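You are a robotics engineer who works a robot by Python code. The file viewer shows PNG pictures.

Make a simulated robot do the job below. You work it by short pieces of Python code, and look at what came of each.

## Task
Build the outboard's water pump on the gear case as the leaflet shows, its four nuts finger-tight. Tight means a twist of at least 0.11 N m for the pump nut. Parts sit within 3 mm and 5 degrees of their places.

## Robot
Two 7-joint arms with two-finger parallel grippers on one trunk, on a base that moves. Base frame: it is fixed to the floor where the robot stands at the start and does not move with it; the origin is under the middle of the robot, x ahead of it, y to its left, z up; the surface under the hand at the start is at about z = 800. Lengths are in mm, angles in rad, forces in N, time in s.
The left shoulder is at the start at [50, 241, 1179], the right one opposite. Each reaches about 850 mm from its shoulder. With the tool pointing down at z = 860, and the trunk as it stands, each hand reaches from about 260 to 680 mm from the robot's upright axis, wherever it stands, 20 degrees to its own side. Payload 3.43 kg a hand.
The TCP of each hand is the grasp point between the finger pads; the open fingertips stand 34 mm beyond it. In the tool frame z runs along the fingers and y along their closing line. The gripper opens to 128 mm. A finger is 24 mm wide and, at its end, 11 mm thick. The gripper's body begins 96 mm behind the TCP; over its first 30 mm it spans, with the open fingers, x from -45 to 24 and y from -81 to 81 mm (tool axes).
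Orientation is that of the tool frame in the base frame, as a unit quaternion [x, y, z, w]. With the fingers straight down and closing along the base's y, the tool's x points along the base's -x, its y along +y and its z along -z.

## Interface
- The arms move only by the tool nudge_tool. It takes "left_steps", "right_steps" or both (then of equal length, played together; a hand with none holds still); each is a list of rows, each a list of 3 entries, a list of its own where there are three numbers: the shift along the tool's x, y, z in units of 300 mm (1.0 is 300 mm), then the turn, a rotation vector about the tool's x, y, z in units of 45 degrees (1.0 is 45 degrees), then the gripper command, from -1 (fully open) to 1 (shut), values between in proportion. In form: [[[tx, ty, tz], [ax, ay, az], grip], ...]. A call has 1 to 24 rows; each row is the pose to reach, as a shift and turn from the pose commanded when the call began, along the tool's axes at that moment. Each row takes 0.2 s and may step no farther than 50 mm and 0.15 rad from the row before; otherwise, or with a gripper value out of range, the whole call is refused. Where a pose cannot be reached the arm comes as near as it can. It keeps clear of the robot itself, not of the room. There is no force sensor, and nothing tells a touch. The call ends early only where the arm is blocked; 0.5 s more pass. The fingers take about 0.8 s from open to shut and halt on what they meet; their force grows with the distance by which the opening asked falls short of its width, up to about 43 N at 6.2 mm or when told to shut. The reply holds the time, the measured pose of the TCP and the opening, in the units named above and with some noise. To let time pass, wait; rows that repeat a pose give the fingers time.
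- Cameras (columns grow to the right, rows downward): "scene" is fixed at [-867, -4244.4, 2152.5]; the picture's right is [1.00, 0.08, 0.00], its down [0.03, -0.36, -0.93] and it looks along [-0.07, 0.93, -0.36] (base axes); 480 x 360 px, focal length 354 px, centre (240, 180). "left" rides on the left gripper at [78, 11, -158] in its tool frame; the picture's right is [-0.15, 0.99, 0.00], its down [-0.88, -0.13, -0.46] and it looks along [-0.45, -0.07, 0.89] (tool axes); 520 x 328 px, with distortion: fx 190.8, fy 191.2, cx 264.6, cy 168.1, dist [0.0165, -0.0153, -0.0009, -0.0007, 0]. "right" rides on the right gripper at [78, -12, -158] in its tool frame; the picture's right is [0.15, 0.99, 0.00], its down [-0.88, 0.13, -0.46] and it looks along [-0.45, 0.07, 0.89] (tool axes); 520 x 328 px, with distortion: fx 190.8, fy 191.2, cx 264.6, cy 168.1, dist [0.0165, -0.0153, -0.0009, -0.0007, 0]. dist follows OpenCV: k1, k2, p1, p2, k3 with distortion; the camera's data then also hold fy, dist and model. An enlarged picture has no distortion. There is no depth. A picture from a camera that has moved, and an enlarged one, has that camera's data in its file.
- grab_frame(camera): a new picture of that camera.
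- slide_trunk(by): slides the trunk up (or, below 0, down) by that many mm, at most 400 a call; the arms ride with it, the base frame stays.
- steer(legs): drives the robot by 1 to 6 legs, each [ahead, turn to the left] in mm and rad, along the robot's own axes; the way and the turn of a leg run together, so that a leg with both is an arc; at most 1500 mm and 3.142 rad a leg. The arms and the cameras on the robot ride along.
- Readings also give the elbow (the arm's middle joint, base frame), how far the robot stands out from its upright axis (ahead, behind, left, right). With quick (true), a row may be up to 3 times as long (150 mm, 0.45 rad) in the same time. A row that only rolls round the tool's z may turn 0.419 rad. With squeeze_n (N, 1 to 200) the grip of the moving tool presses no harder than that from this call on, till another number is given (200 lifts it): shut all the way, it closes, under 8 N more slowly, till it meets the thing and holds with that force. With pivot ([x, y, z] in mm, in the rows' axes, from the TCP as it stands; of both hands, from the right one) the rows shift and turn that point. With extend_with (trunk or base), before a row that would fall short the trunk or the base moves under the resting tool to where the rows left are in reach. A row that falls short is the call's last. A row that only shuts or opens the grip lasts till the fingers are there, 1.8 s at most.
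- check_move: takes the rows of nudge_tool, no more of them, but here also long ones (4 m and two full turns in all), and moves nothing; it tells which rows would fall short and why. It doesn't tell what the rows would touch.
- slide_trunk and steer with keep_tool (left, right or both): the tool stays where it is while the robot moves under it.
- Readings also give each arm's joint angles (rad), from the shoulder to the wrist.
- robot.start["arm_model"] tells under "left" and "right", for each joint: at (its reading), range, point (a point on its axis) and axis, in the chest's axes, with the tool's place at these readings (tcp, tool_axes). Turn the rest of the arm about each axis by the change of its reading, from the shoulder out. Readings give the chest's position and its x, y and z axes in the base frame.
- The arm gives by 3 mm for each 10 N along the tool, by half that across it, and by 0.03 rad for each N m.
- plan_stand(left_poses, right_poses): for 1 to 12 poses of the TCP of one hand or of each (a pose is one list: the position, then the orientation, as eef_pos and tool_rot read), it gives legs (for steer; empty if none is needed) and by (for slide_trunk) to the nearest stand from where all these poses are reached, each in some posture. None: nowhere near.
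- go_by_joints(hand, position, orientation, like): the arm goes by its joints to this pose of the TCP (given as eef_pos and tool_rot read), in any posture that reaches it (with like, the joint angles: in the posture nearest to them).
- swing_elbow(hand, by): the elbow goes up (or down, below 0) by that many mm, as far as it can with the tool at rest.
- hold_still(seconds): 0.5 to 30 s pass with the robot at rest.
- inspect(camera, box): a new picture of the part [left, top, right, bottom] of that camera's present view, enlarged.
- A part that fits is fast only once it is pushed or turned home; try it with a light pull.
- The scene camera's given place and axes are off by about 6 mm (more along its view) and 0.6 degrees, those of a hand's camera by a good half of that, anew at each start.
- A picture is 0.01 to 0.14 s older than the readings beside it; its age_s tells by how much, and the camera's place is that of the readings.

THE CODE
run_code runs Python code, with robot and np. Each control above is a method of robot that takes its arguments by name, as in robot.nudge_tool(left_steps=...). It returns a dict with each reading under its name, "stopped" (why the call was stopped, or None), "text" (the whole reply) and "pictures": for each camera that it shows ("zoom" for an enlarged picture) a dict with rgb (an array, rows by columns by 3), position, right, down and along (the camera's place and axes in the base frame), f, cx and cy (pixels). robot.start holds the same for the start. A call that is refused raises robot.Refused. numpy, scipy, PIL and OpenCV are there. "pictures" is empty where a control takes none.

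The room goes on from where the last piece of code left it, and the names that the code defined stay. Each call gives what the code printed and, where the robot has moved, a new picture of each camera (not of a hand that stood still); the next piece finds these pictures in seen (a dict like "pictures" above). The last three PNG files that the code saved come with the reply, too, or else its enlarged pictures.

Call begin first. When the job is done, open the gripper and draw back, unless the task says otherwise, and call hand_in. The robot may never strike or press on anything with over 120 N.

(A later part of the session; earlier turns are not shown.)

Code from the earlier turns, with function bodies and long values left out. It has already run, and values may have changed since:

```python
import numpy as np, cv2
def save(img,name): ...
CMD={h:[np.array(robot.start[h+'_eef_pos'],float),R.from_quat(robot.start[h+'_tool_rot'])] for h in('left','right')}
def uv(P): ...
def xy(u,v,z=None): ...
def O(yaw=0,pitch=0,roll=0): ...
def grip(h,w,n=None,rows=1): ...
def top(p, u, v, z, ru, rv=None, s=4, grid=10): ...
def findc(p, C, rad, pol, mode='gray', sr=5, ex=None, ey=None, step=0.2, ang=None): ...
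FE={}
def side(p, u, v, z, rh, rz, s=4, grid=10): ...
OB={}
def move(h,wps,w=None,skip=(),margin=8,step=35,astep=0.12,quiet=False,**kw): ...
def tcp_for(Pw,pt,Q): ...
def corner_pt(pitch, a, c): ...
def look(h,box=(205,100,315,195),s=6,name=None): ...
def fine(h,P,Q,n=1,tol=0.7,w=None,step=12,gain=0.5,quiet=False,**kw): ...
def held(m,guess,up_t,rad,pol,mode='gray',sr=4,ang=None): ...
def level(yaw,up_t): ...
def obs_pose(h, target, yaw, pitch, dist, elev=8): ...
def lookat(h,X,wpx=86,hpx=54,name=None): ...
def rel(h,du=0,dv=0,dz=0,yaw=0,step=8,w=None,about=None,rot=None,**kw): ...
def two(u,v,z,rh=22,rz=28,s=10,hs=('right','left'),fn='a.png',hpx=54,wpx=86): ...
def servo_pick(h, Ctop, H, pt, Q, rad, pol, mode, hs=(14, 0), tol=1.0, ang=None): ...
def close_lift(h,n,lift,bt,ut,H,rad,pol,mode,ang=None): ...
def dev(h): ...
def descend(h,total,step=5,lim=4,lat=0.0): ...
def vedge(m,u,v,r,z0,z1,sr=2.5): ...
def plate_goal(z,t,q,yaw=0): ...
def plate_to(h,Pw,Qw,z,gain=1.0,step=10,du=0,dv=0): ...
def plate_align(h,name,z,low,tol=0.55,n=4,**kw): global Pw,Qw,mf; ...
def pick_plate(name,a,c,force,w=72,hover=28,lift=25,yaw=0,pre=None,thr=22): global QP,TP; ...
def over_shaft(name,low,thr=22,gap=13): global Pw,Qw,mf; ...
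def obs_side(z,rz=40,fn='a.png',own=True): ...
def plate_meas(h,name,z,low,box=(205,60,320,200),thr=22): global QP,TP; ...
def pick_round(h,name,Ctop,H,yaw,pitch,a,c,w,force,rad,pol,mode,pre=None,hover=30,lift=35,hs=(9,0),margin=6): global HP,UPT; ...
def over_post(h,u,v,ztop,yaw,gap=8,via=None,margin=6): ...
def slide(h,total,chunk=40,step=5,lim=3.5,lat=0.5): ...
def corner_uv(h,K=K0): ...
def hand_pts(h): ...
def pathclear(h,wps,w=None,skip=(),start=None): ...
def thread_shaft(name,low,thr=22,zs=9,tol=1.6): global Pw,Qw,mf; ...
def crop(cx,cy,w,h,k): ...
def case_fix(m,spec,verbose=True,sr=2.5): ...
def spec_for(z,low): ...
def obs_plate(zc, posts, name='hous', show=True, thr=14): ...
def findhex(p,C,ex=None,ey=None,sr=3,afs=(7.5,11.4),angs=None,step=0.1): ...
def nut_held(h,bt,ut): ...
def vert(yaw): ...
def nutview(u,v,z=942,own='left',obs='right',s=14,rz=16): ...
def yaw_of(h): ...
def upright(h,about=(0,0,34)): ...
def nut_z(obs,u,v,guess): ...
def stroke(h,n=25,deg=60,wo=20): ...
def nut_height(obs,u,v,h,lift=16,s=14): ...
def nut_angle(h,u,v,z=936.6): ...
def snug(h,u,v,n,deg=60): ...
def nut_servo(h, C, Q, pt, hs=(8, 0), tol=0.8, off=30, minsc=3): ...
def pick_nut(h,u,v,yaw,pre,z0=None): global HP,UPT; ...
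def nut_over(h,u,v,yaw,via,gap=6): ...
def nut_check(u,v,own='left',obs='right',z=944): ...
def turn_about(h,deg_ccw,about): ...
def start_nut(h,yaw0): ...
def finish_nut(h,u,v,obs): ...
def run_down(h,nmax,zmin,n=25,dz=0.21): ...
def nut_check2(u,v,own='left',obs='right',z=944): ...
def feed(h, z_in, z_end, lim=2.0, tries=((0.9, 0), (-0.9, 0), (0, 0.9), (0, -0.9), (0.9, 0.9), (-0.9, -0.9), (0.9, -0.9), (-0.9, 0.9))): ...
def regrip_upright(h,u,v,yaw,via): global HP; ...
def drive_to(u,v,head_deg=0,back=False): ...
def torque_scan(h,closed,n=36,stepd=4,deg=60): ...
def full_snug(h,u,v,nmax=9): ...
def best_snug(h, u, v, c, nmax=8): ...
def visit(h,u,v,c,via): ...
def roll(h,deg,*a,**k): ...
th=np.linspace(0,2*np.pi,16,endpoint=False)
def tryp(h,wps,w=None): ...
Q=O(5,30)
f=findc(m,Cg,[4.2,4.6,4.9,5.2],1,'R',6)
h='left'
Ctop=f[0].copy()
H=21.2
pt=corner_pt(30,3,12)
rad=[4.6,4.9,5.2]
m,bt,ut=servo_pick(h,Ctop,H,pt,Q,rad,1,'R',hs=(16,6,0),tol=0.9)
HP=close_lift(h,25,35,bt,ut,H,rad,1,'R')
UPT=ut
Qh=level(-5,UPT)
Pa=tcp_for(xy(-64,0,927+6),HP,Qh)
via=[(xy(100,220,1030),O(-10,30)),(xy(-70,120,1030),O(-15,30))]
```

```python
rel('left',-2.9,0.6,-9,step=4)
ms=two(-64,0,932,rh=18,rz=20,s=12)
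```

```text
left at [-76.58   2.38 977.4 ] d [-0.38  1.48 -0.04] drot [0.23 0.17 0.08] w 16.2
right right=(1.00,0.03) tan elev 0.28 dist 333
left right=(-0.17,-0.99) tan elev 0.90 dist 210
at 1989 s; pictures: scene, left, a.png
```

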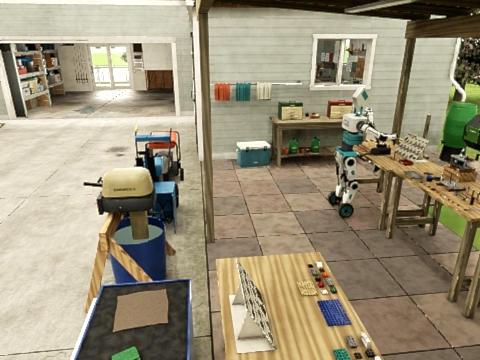

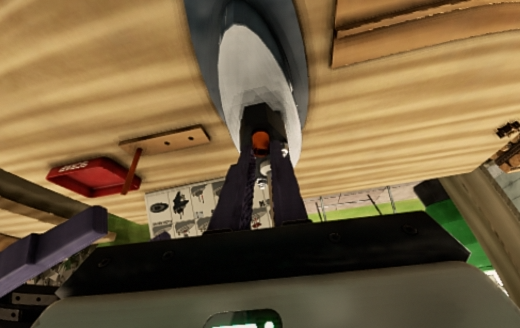

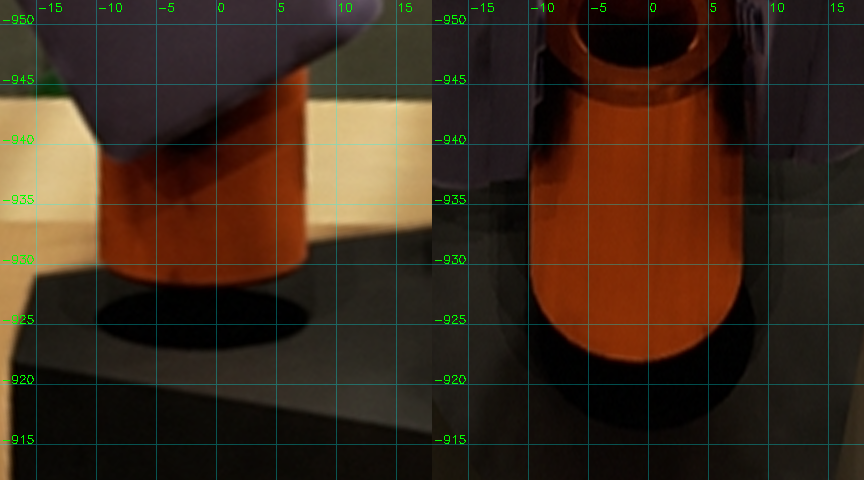

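```python
rel('left',0,-0.5,-3,step=3)
ok=feed('left',968.5,962.5,lim=2.5)
ms=two(-64,0,930,rh=18,rz=20,s=12)
```

```text
left at [-74.27   0.69 974.5 ] d [1.93 0.29 0.06] drot [0.29 0.02 0.23] w 16.2
  z 972.7 lag 0.2;  z 969.7 lag -0.7;  z 968.5 lag 0.1;  z 966.7 lag 0.3;  z 965.1 lag 0.6;  z 963.4 lag 0.9; in
right right=(1.00,0.03) tan elev 0.28 dist 333
left right=(-0.16,-0.99) tan elev 0.82 dist 200
at 1997 s; pictures: scene, left, a.png
```

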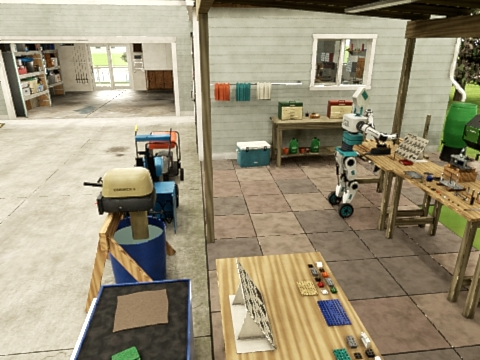

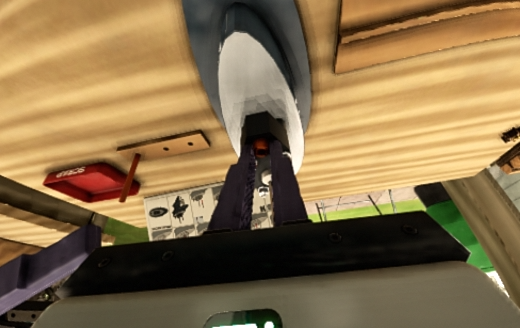

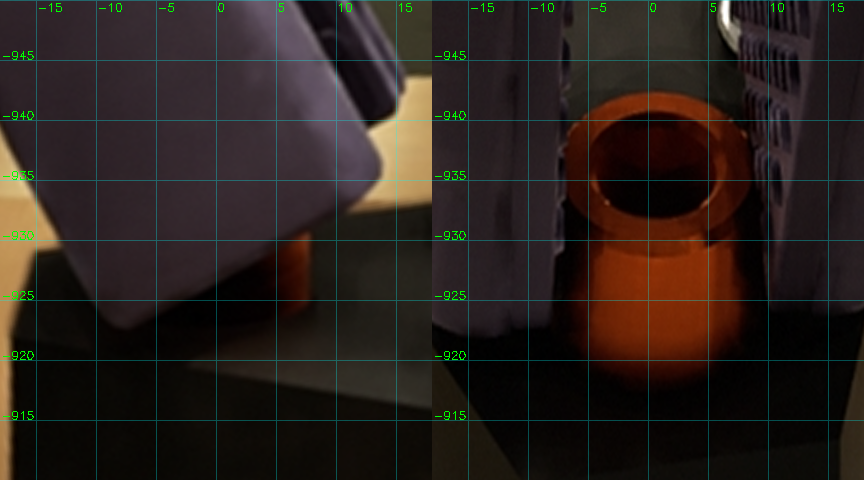

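```python
grip('left',28,rows=2); rel('left',0,0,30)
ms=two(-64,0,930,rh=18,rz=20,s=12)
```

```text
left at [-76.93   2.66 992.4 ] d [-0.73  2.26 -0.04] drot [ 0.16 -0.07  0.2 ] w 28.1
right right=(1.00,0.03) tan elev 0.28 dist 333
left right=(-0.17,-0.99) tan elev 0.99 dist 221
at 2000 s; pictures: scene, left, a.png
```

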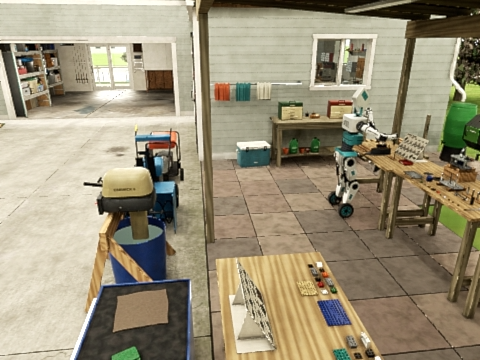

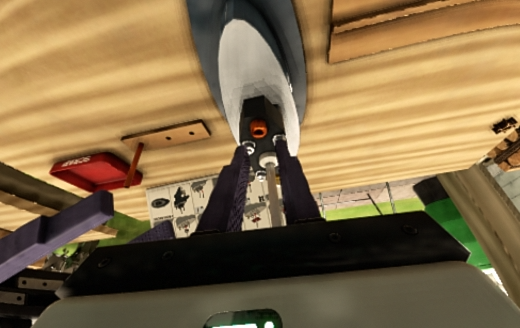

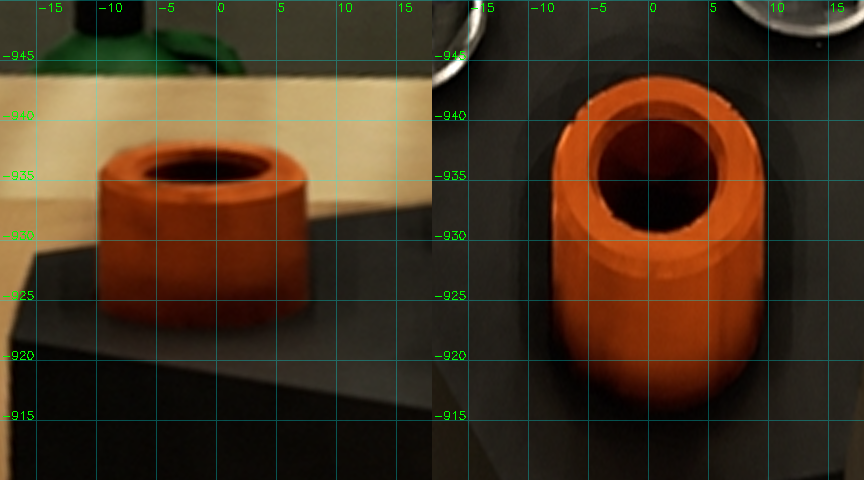

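```python
grip('left',0,25,rows=1)
Q=O(-3,0); P=xy(-64.7,-0.3,938+34+8)
print(tryp('left',[(P+[0,0,20],Q),(P-[0,0,19],Q)]))
move('left',[(P+[0,0,20],Q)],w=0,step=15); fine('left',P,Q,gain=0.3,w=0)
ms=two(-64,0,936,rh=18,rz=20,s=12)
```

```text
('every row is in reach', [(0.0, 'housOn', 'f+')])
left at [-64.98  -1.3  999.8 ] d [-0.28 -1.   -0.2 ] drot [-0.   -0.    0.15] w 0.0 clear [(29.4, 'sNL', 'f+'), (29.4, 'sNR', 'f-')]
fine left err [-0.25  0.11  1.1 ] [-0.01 -0.2   0.12]
right right=(1.00,0.03) tan elev 0.26 dist 332
left right=(-0.20,-0.98) tan elev 2.46 dist 213
at 2006 s; pictures: scene, left, a.png
```

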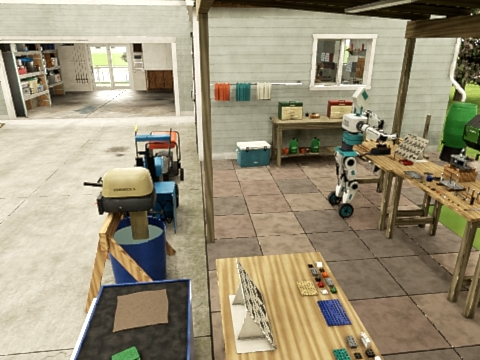

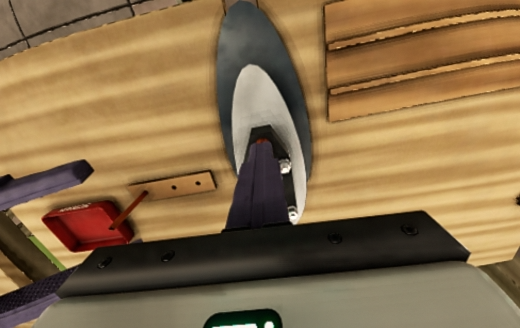

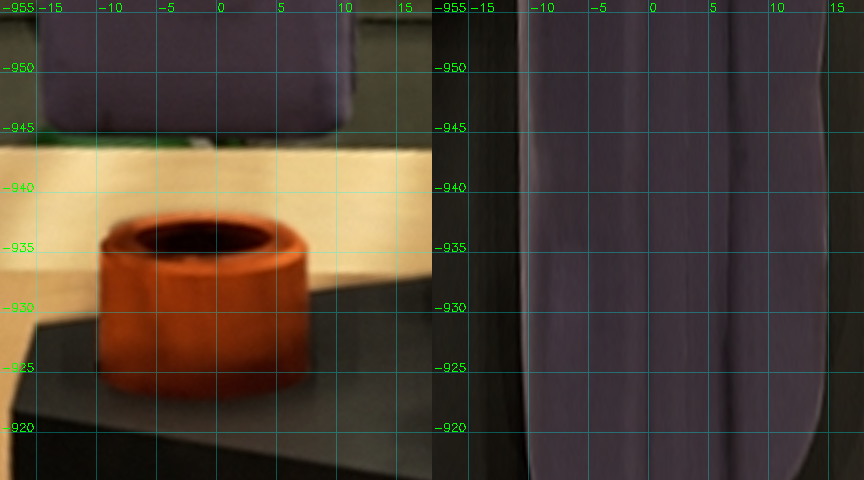

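```python
rel('left',0.3,0,-6,step=4)
descend('left',22,step=2.5,lim=6.5)
ms=two(-64,0,930,rh=18,rz=20,s=12,hs=('right',))
```

```text
left at [-64.66   0.27 973.6 ] d [-0.19  0.54 -0.73] drot [-0.01 -0.05  0.11] w 0.0
 down 2.5 z 973.5 dev [-0.4  0.4  1.7] [ 0.  -0.1  0.1]
 down 5.0 z 971.0 dev [-0.6  0.9  1.6] [-0.1 -0.1  0.1]
 down 7.5 z 970.9 dev [-0.6  0.7  4.1] [-0.1 -0.2  0.1]
 down 10.0 z 971.0 dev [-0.2  1.   6.7] [ 0.  -0.   0.1]
 lagging: stop
right right=(1.00,0.03) tan elev 0.29 dist 332
at 2011 s; pictures: scene, left, a.png
```

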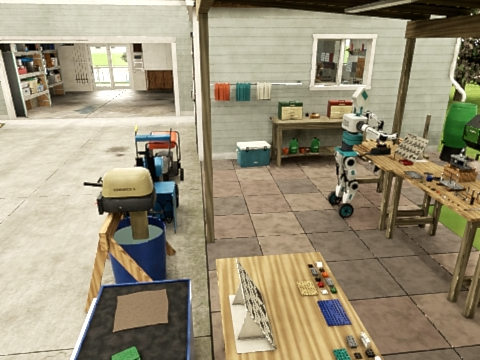

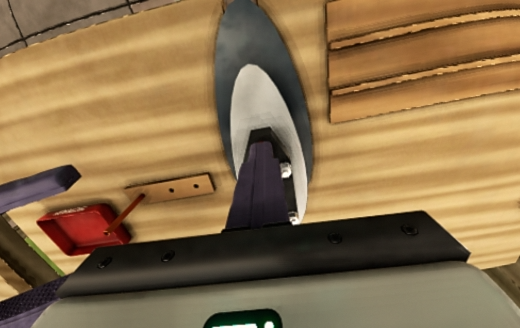

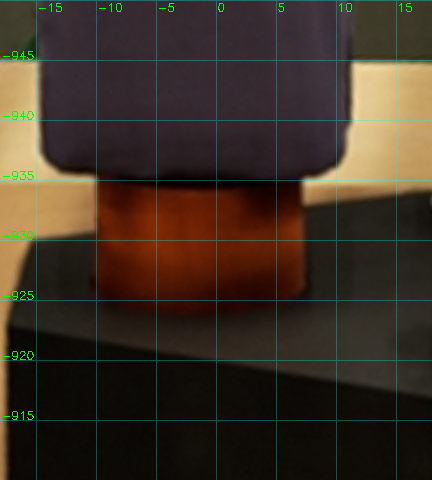

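```python
rel('left',0,0,35)
from PIL import Image
im=Image.open('leafB.png').convert('RGB'); print(im.size)
a=im.crop((200,1320,400,1470)).resize((800,600),Image.LANCZOS); b=im.crop((560,1140,760,1290)).resize((800,600),Image.LANCZOS)
save(np.hstack([np.array(a),np.array(b)]),'a.png')
```

```text
left at [-64.39   0.11 999.5 ] d [0.09 0.38 0.17] drot [ 0.1  -0.07  0.11] w 0.0
(1237, 1779)
at 2012 s; pictures: scene, left, a.png
```

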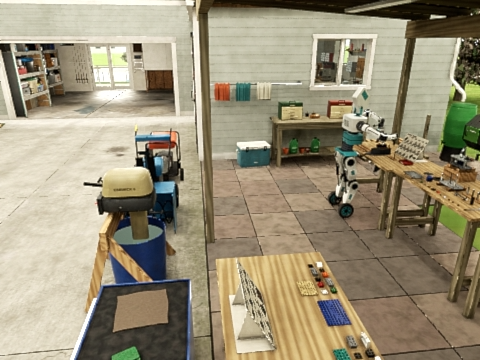

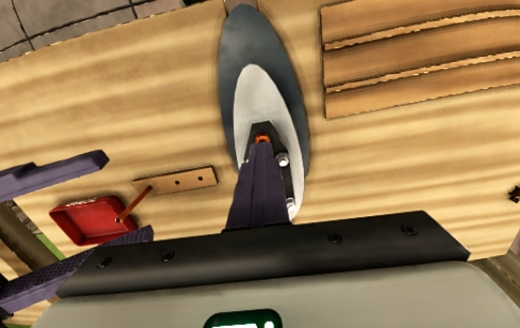

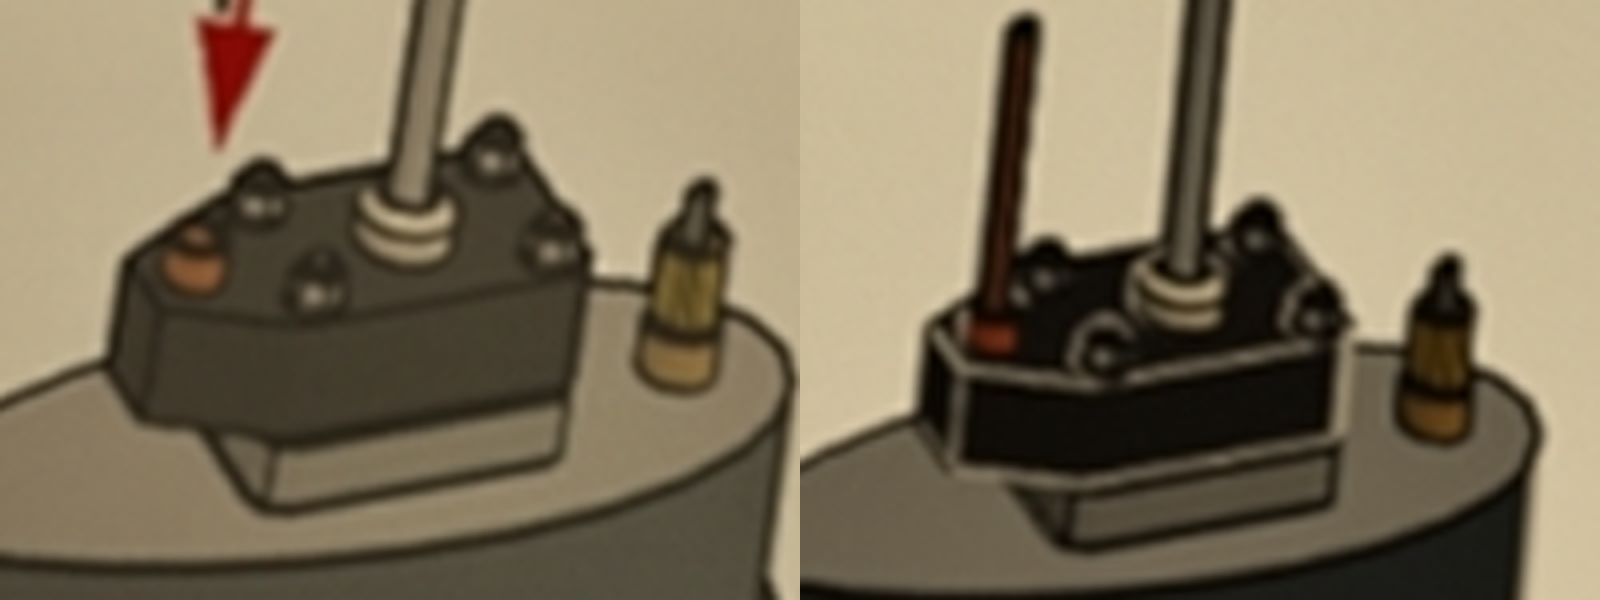

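```python
OB['gromOn']=np.array([[-64+8.8*np.cos(t),8.8*np.sin(t),z] for t in th for z in (928,932,937)])
P,Q=obs_pose('left',xy(-64,0,965),-90,68,340,10); print(uv(P))
wp=[(xy(-64,40,1030),O(-15,10)),(xy(-55,110,1040),O(-50,28)),(xy(-50,140,1045),O(-85,42)),(P,Q)]
print(tryp('left',wp,70)); move('left',wp,w=70)
Ct=FE['tube'][0].copy()
Q=O(15,30); P=tcp_for(Ct-[0,0,109.5],corner_pt(30,1,45),Q)
wp=[(xy(-50,-160,1050),O(85,40)),(xy(-20,-220,1030),O(50,30)),(P+[0,0,100],Q)]
print(tryp('right',wp+[(P,Q)],36)); move('right',wp,w=36)
m=lookat('right',Ct-[0,0,50],120,76); save(m['rgb'],'b.png')
m=lookat('right',Ct); f=findc(m,Ct,[3.0,3.2,3.35,3.5],1,'R',6); print(uv(f[0]),f[1:]); save(top(m,*uv(f[0]),15,s=12,grid=5),'a.png')
```

```text
[ -64.    162.92 1050.66]
('every row is in reach', [(37.2, 'sNR', 'f-')])
left at [ -63.92  165.01 1050.8 ] d [0.08 2.09 0.14] drot [ 0.12 -0.29  0.19] w 70.3 clear [(37.2, 'sNR', 'f-'), (38.6, 'nNR', 'f-')]
('every row is in reach', [(14.0, 'tube', 'f-')])
right at [  22.54 -262.18  981.8 ] d [ 0.26 -0.27  1.16] drot [ 0.15 -0.23 -0.21] w 36.5 clear [(37.9, 'tube', 'f-'), (113.5, 'shaft', 'f-')]
[  31.07 -259.15  909.69] (np.float64(3.5), np.float32(13.453698), np.float64(1.0))
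at 2021 s; pictures: scene, right, left, b.png, a.png
```

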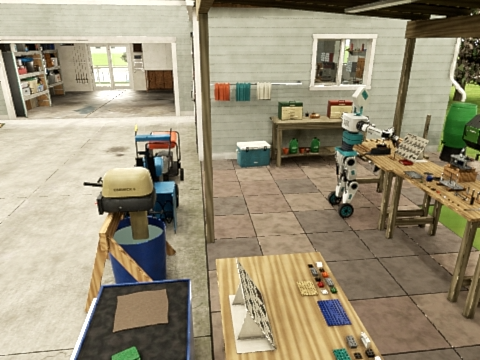

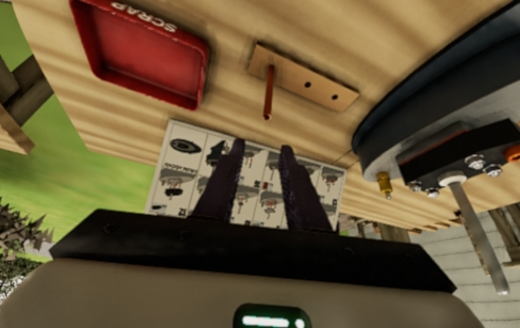

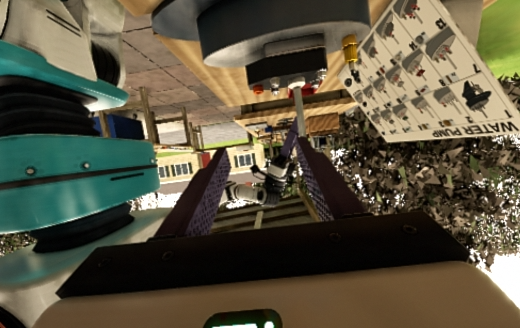

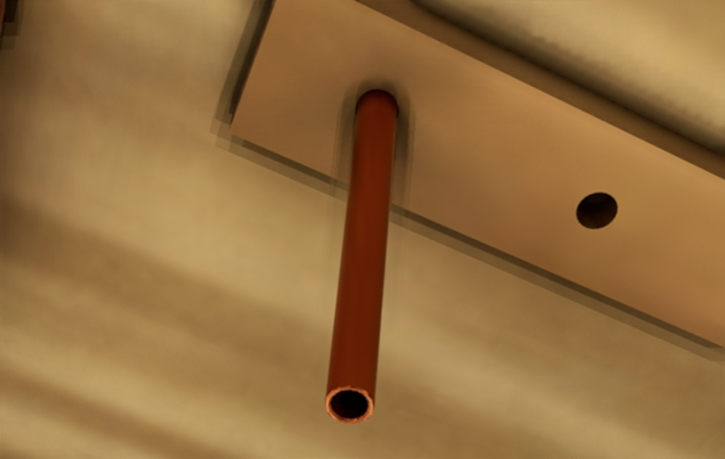

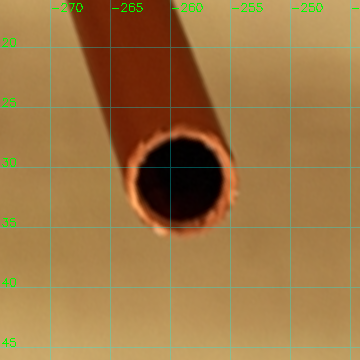

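```python
h='right'; Ctop=f[0].copy(); H=109.5; pt=corner_pt(30,1.5,50); rad=[3.2,3.35,3.5,3.65]
m,bt,ut=servo_pick(h,Ctop,H,pt,Q,rad,1,'R',hs=(60,25,0),tol=1.0)
m=lookat('right',Ctop-[0,0,55],130,82); save(m['rgb'],'b.png')
save(side(m,*uv(Ctop)[:2],860,22,60,6,5),'a.png')
```

```text
part [  30.62 -259.25  909.69] r 3.5 fr 1.00 to go [ -1.51   1.02 -96.66]
 part [  29.29 -259.49  909.69] r 3.5 fr 1.00 to go [ -0.21  -1.   -60.31]
 part [  29.45 -258.8   909.69] r 3.5 fr 1.00 to go [ -0.36  -0.31 -25.44]
 part [  29.7  -258.98  909.69] r 3.4 fr 1.00 to go [ 0.05  0.65 -0.1 ]
at 2027 s; pictures: scene, right, b.png, a.png
```

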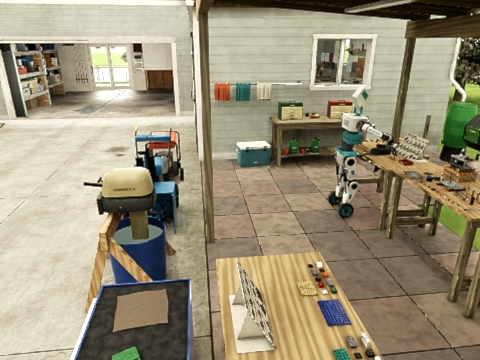

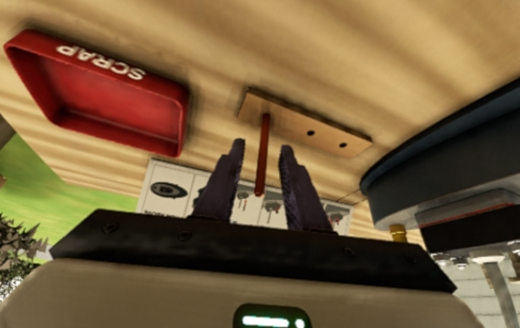

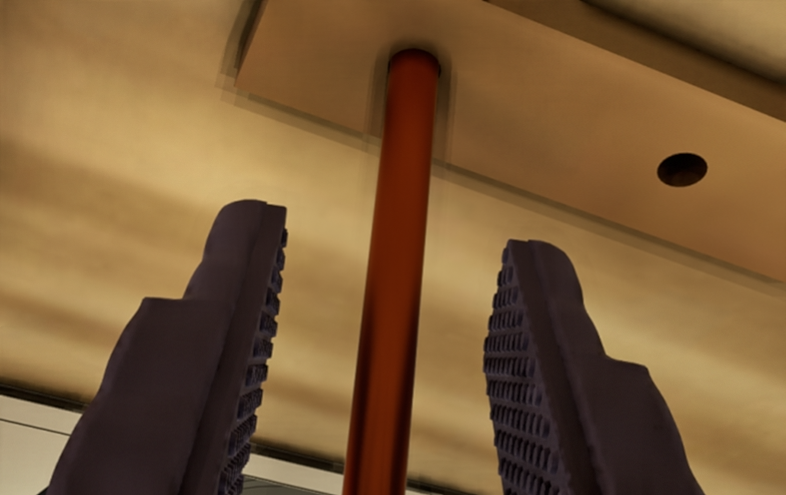

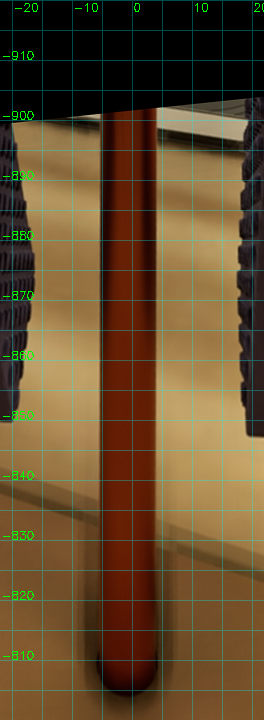

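```python
print(grip('right',0,35,rows=2))
P0_,Q0_=CMD['right']
for dz in (6,8,30): rel('right',0,0,dz,step=4); print(dev('right') if False else '',end='')
m=look('right',(200,90,330,210)); UPT=ut; OB.pop('tube',None)
g=held(m,bt+H*ut,ut,rad,1,'R'); print(bt+H*ut,g)
HP=g[0]-H*ut
save(m['rgb'],'a.png')
```

```text
8.2
right at [  21.06 -262.39  891.7 ] d [ 0.93 -0.06  2.48] drot [-0.09 -0.08 -0.19] w 8.2
right at [  19.77 -262.74  899.7 ] d [-0.37 -0.41  2.48] drot [-0.1   0.14 -0.18] w 8.2
right at [  20.71 -261.1   928.9 ] d [0.58 1.23 1.68] drot [-0.1   0.14 -0.18] w 8.2
[-19.18   0.82 -16.58] (array([-18.77,   0.88, -16.82]), np.float64(3.2), np.float32(8.12287), np.float64(0.65625))
at 2032 s; pictures: scene, right, a.png
```

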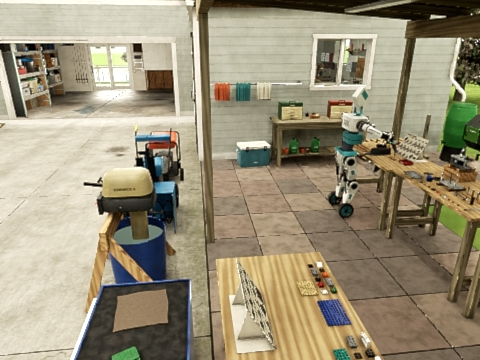

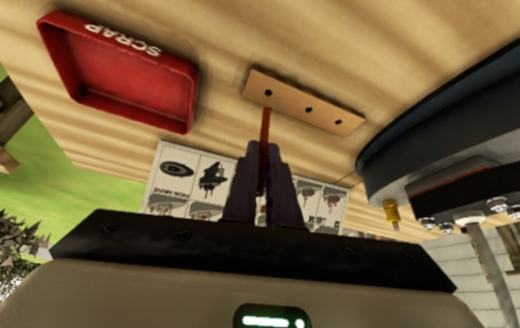

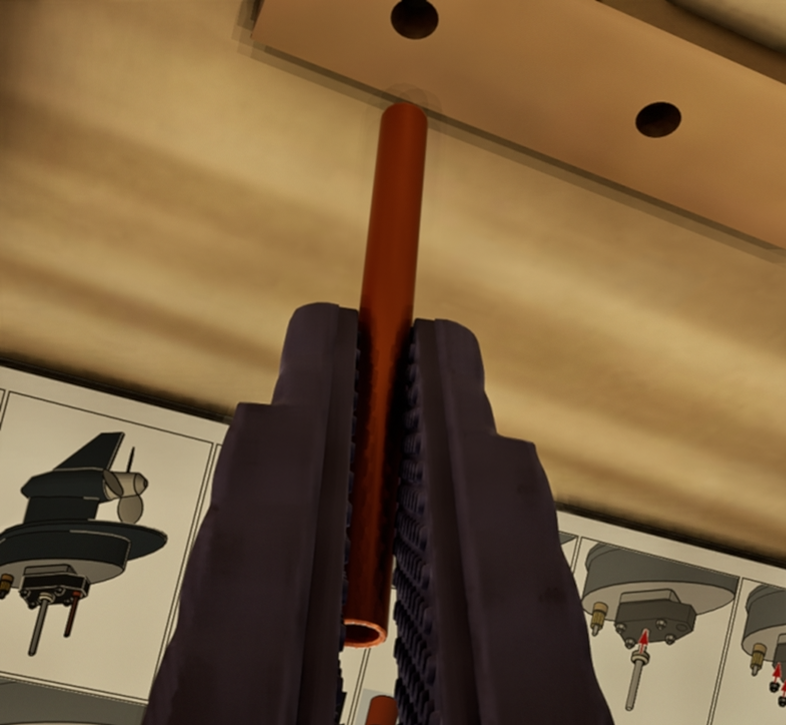

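```python
rel('right',0,0,45,step=15)
z=robot.inspect(camera='right',box=[170,120,256,200])['pictures']['zoom']
save(np.rot90(z['rgb'],2).copy(),'a.png'); print(z['rgb'].shape)
```

```text
right at [  18.95 -261.25  973.4 ] d [-1.19  1.08  1.18] drot [-0.1   0.03 -0.19] w 8.2
(327, 520, 3)
at 2033 s; pictures: scene, right, a.png
```

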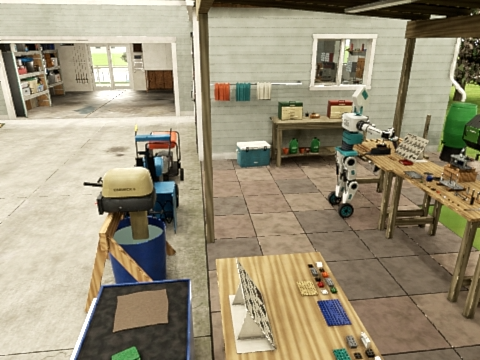

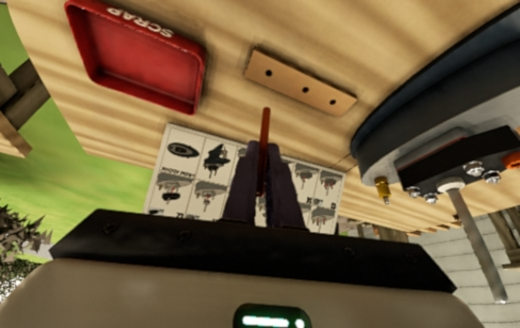

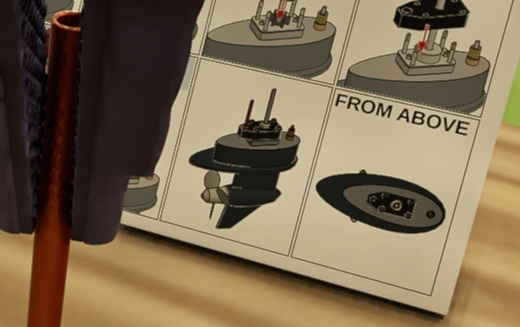

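```python
Qh=level(8,UPT); Pa=tcp_for(xy(-64,0,937+12),HP,Qh); print(uv(Pa))
via=[(xy(15,-250,1055),O(15,30)),(xy(-50,-110,1060),O(25,30))]
print(tryp('right',via+[(Pa+[0,0,25],Qh),(Pa,Qh),(Pa-[0,0,40],Qh)]))
over_post('right',-64,0,937,8,gap=12,via=via)
ms=two(-64,0,943,rh=18,rz=20,s=12)
m=lookat('left',xy(-64,0,995),130,82); save(side(m,-64,0,995,40,75,5,5),'b.png')
```

```text
[ -71.65   -1.91 1034.55]
('every row is in reach', [(22.1, 'gromOn', 'f-')])
right at [ -71.55   -2.   1060.6 ] d [ 0.1  -0.09  1.05] drot [-0.15 -0.01 -0.16] w 8.2 clear [(37.3, 'shaft', 'f+'), (86.7, 'sNR', 'f-')]
fine right err [ 0.02 -1.03  0.99] [-0.05  0.03 -0.08]
right right=(0.22,-0.98) tan elev 1.23 dist 240
left right=(-1.00,0.04) tan elev 0.28 dist 346
at 2040 s; pictures: scene, right, a.png, b.png
```

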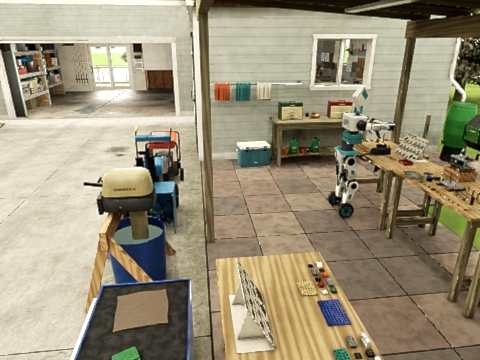

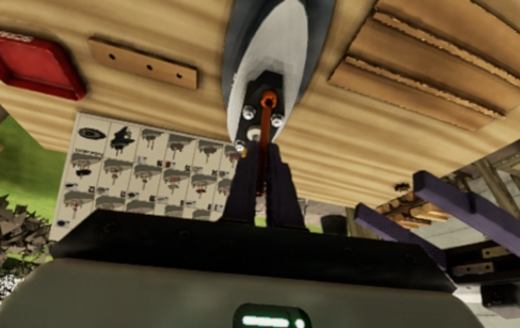

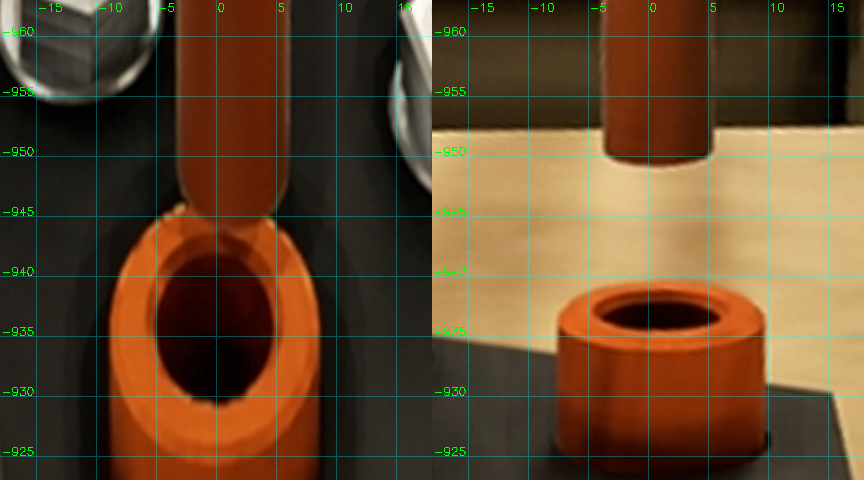

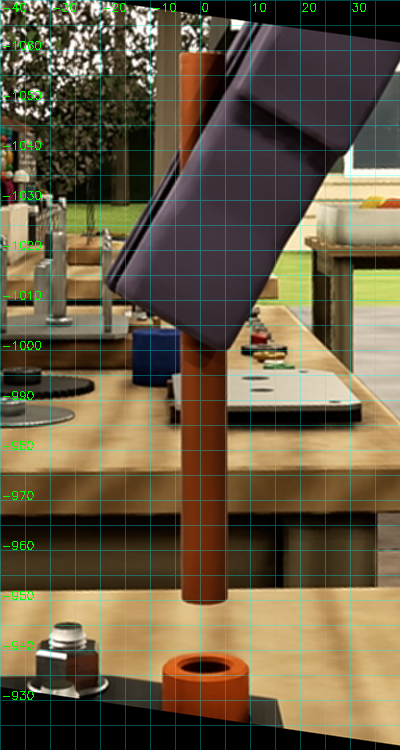

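```python
rel('right',-0.2,1.1,-10,step=4)
ms=two(-64,0,939,rh=14,rz=16,s=15)
```

```text
right at [ -72.     -0.69 1025.5 ] d [-0.16  0.44  0.65] drot [-0.02 -0.02 -0.1 ] w 8.2
right right=(0.21,-0.98) tan elev 1.19 dist 235
left right=(-1.00,0.04) tan elev 0.29 dist 347
at 2042 s; pictures: scene, right, a.png
```

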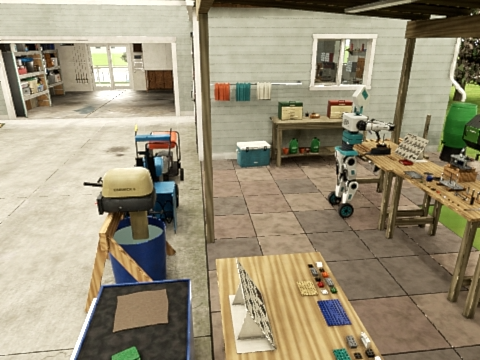

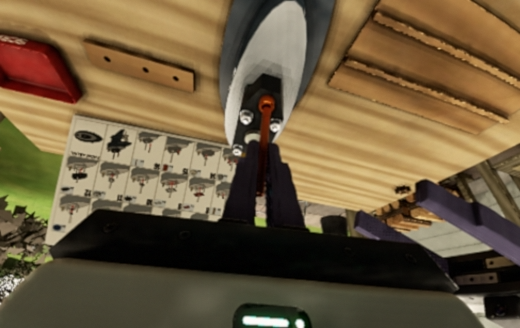

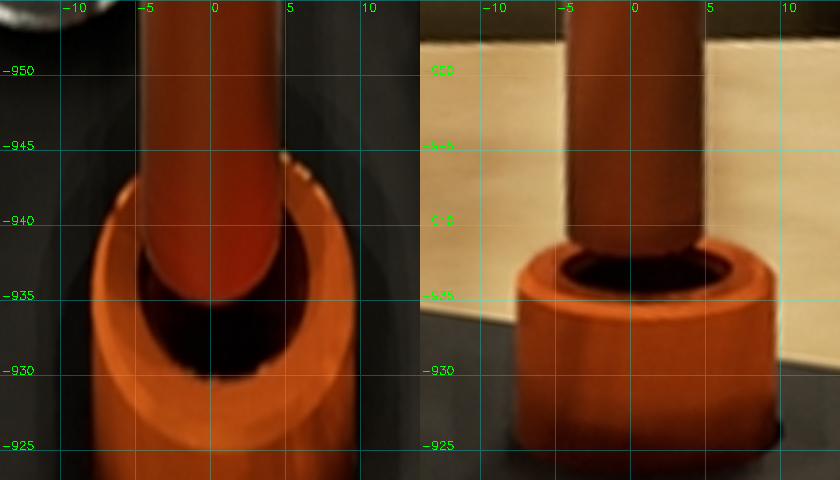

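```python
rel('right',-0.5,-0.6,-1,step=3)
ok=feed('right',1018.5,998,lim=3.5)
ms=two(-64,0,939,rh=14,rz=16,s=15)
m=lookat('left',xy(-64,0,985),130,82); save(side(m,-64,0,985,40,65,5,5),'b.png')
```

```text
right at [ -70.63   -1.48 1023.8 ] d [ 1.71  0.25 -0.05] drot [-0.02 -0.02 -0.1 ] w 8.2
  z 1023.5 lag 1.6;  z 1020.2 lag 0.4;  z 1019.2 lag 1.3;  z 1016.9 lag 1.0;  z 1014.7 lag 0.9;  z 1012.9 lag 1.0;  z 1010.6 lag 0.7;  z 1008.0 lag 0.2;  z 1006.8 lag 0.9;  z 1004.3 lag 0.5;  z 1002.5 lag 0.7;  z 1002.5 lag 2.7;  z 1001.6 lag 3.8; in
right right=(0.20,-0.98) tan elev 1.02 dist 219
left right=(-1.00,0.04) tan elev 0.29 dist 347
at 2058 s; pictures: scene, right, a.png, b.png
```

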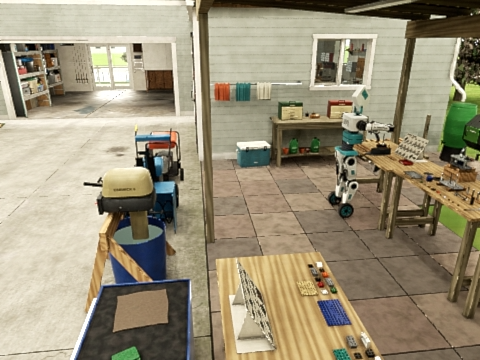

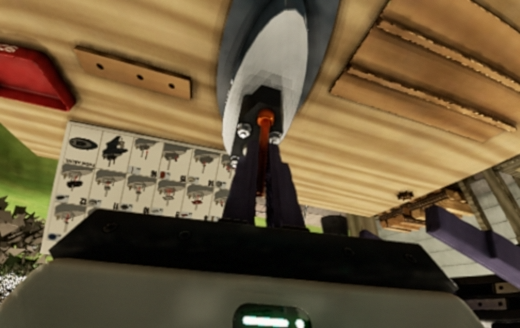

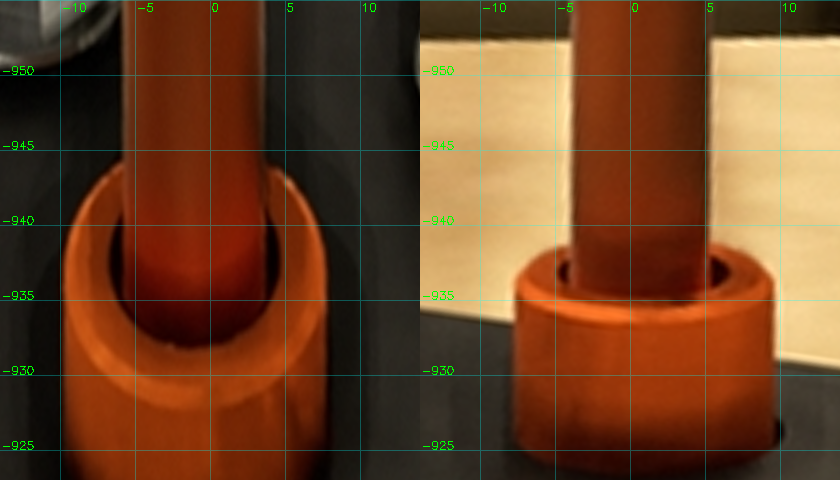

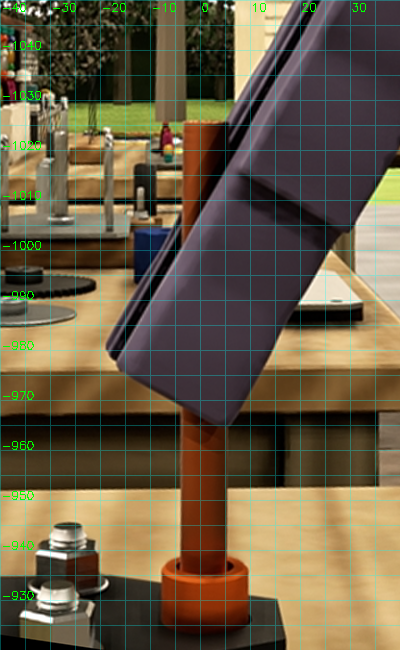

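```python
descend('right',3,step=3,lim=9)
rel('right',0,0,5.5,step=3)
print(grip('right',30,rows=3))
rel('right',-20,0,25,step=6); rel('right',-25,0,20,step=10)
m=lookat('left',xy(-64,0,980),130,82); a=side(m,-64,0,980,30,62,7,5)
m2=lookat('right',xy(-64,0,980),150,95); b=side(m2,-64,0,980,30,62,7,5)
save(np.hstack([a,b]),'a.png')
```

```text
down 3.0 z 1001.3 dev [0.2 1.3 6.4] [-0.1 -0.6 -0. ]
right at [ -71.82   -0.32 1000.8 ] d [0.52 1.41 0.45] drot [-0.2  -0.12  0.08] w 8.2
30.1
right at [ -92.73   -1.79 1027.6 ] d [-0.39 -0.07  2.25] drot [-0.06 -0.24 -0.  ] w 30.1
right at [-118.48    0.06 1045.2 ] d [-1.14  1.78 -0.15] drot [-0.06 -0.38  0.01] w 30.1
at 2064 s; pictures: scene, right, a.png
```

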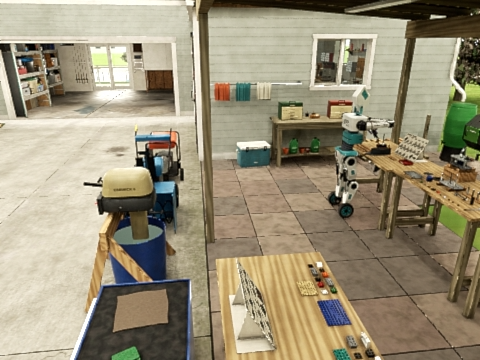

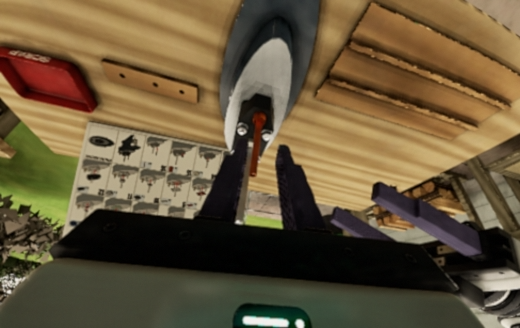

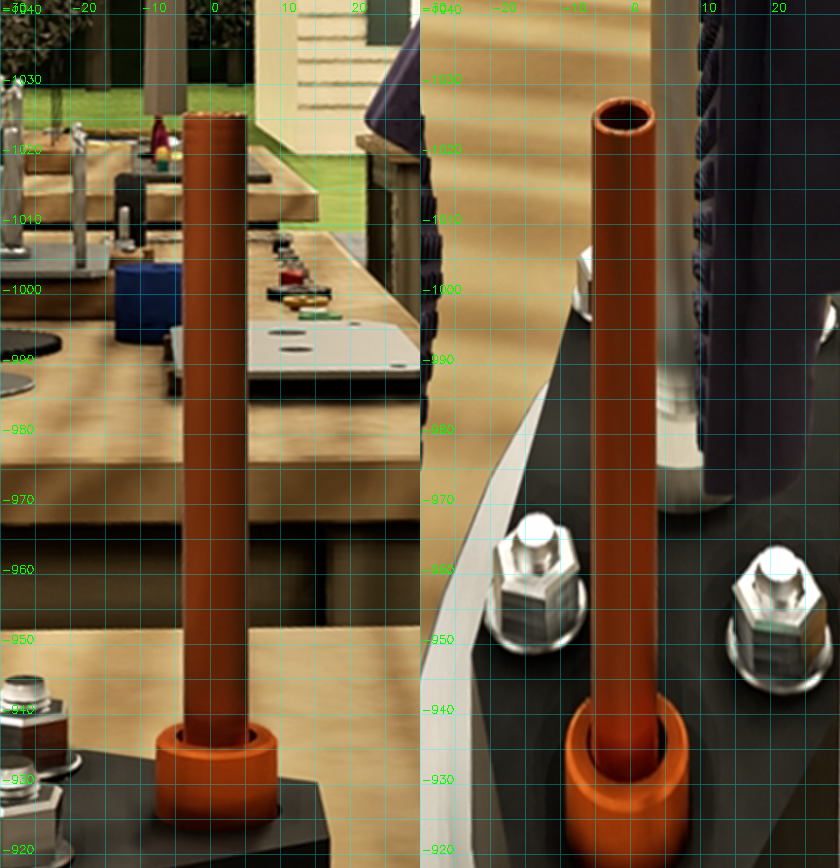

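```python
OB['tubeOn']=np.array([[-64+4.6*np.cos(t),4.6*np.sin(t),z] for t in th[::2] for z in np.arange(937,1027,3)])
P,Q=obs_pose('right',xy(0,0,930),90,74,340,10); print(uv(P))
wp=[(xy(-112,0,1110),O(8,30)),(xy(-50,-100,1115),O(30,30)),(xy(-10,-160,1080),O(80,40)),(P,Q)]
print(tryp('right',wp,100))
Pl,Ql=obs_pose('left',xy(0,0,930),-90,74,340,10); print(uv(Pl)); print(tryp('left',[(Pl,Ql)],100))
```

```text
[  -0.   -169.13  997.67]
('every row is in reach', [(47.4, 'tubeOn', 'f-')])
[ -0.   170.98 998.16]
('every row is in reach', [(99.9, 'otherhand', 'f-')])
at 2064 s; pictures: scene
```

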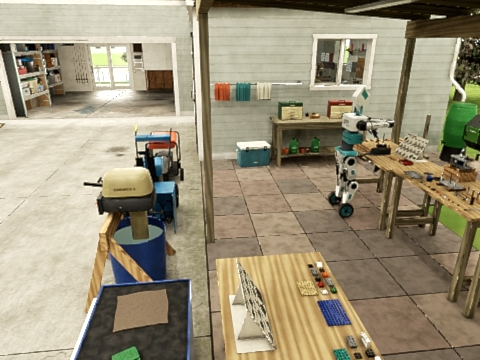

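```python
move('right',wp[:1],step=20); move('right',wp[1:],w=100); move('left',[(Pl,Ql)],w=100)
out=[]
for h in ('right','left'):
    m=lookat(h,xy(8,0,915),130,82); out.append(side(m,8,0,912,105,45,7,10))
save(np.vstack(out),'a.png')
out=[]
for h in ('right','left'):
    m=lookat(h,xy(0,0,960),220,140); out.append(np.rot90(m['rgb'],2))
save(np.vstack(out),'b.png')
```

```text
right at [-113.28    1.05 1110.2 ] d [-1.28  1.05  0.2 ] drot [ 0.03 -0.1  -0.02] w 30.1 clear [(24.4, 'tubeOn', 'f-'), (79.2, 'shaft', 'f-')]
right at [   0.29 -167.58  998.4 ] d [0.29 1.55 0.73] drot [ 0.29 -0.02  0.13] w 99.7 clear [(57.6, 'tubeOn', 'f+'), (63.5, 'shaft', 'f+')]
left at [   0.12  169.88 1000.2 ] d [ 0.12 -1.1   2.04] drot [-0.01 -0.14 -0.18] w 100.3 clear [(121.2, 'nFL', 'f+'), (121.2, 'nNL', 'f-')]
at 2073 s; pictures: scene, right, left, a.png, b.png
```

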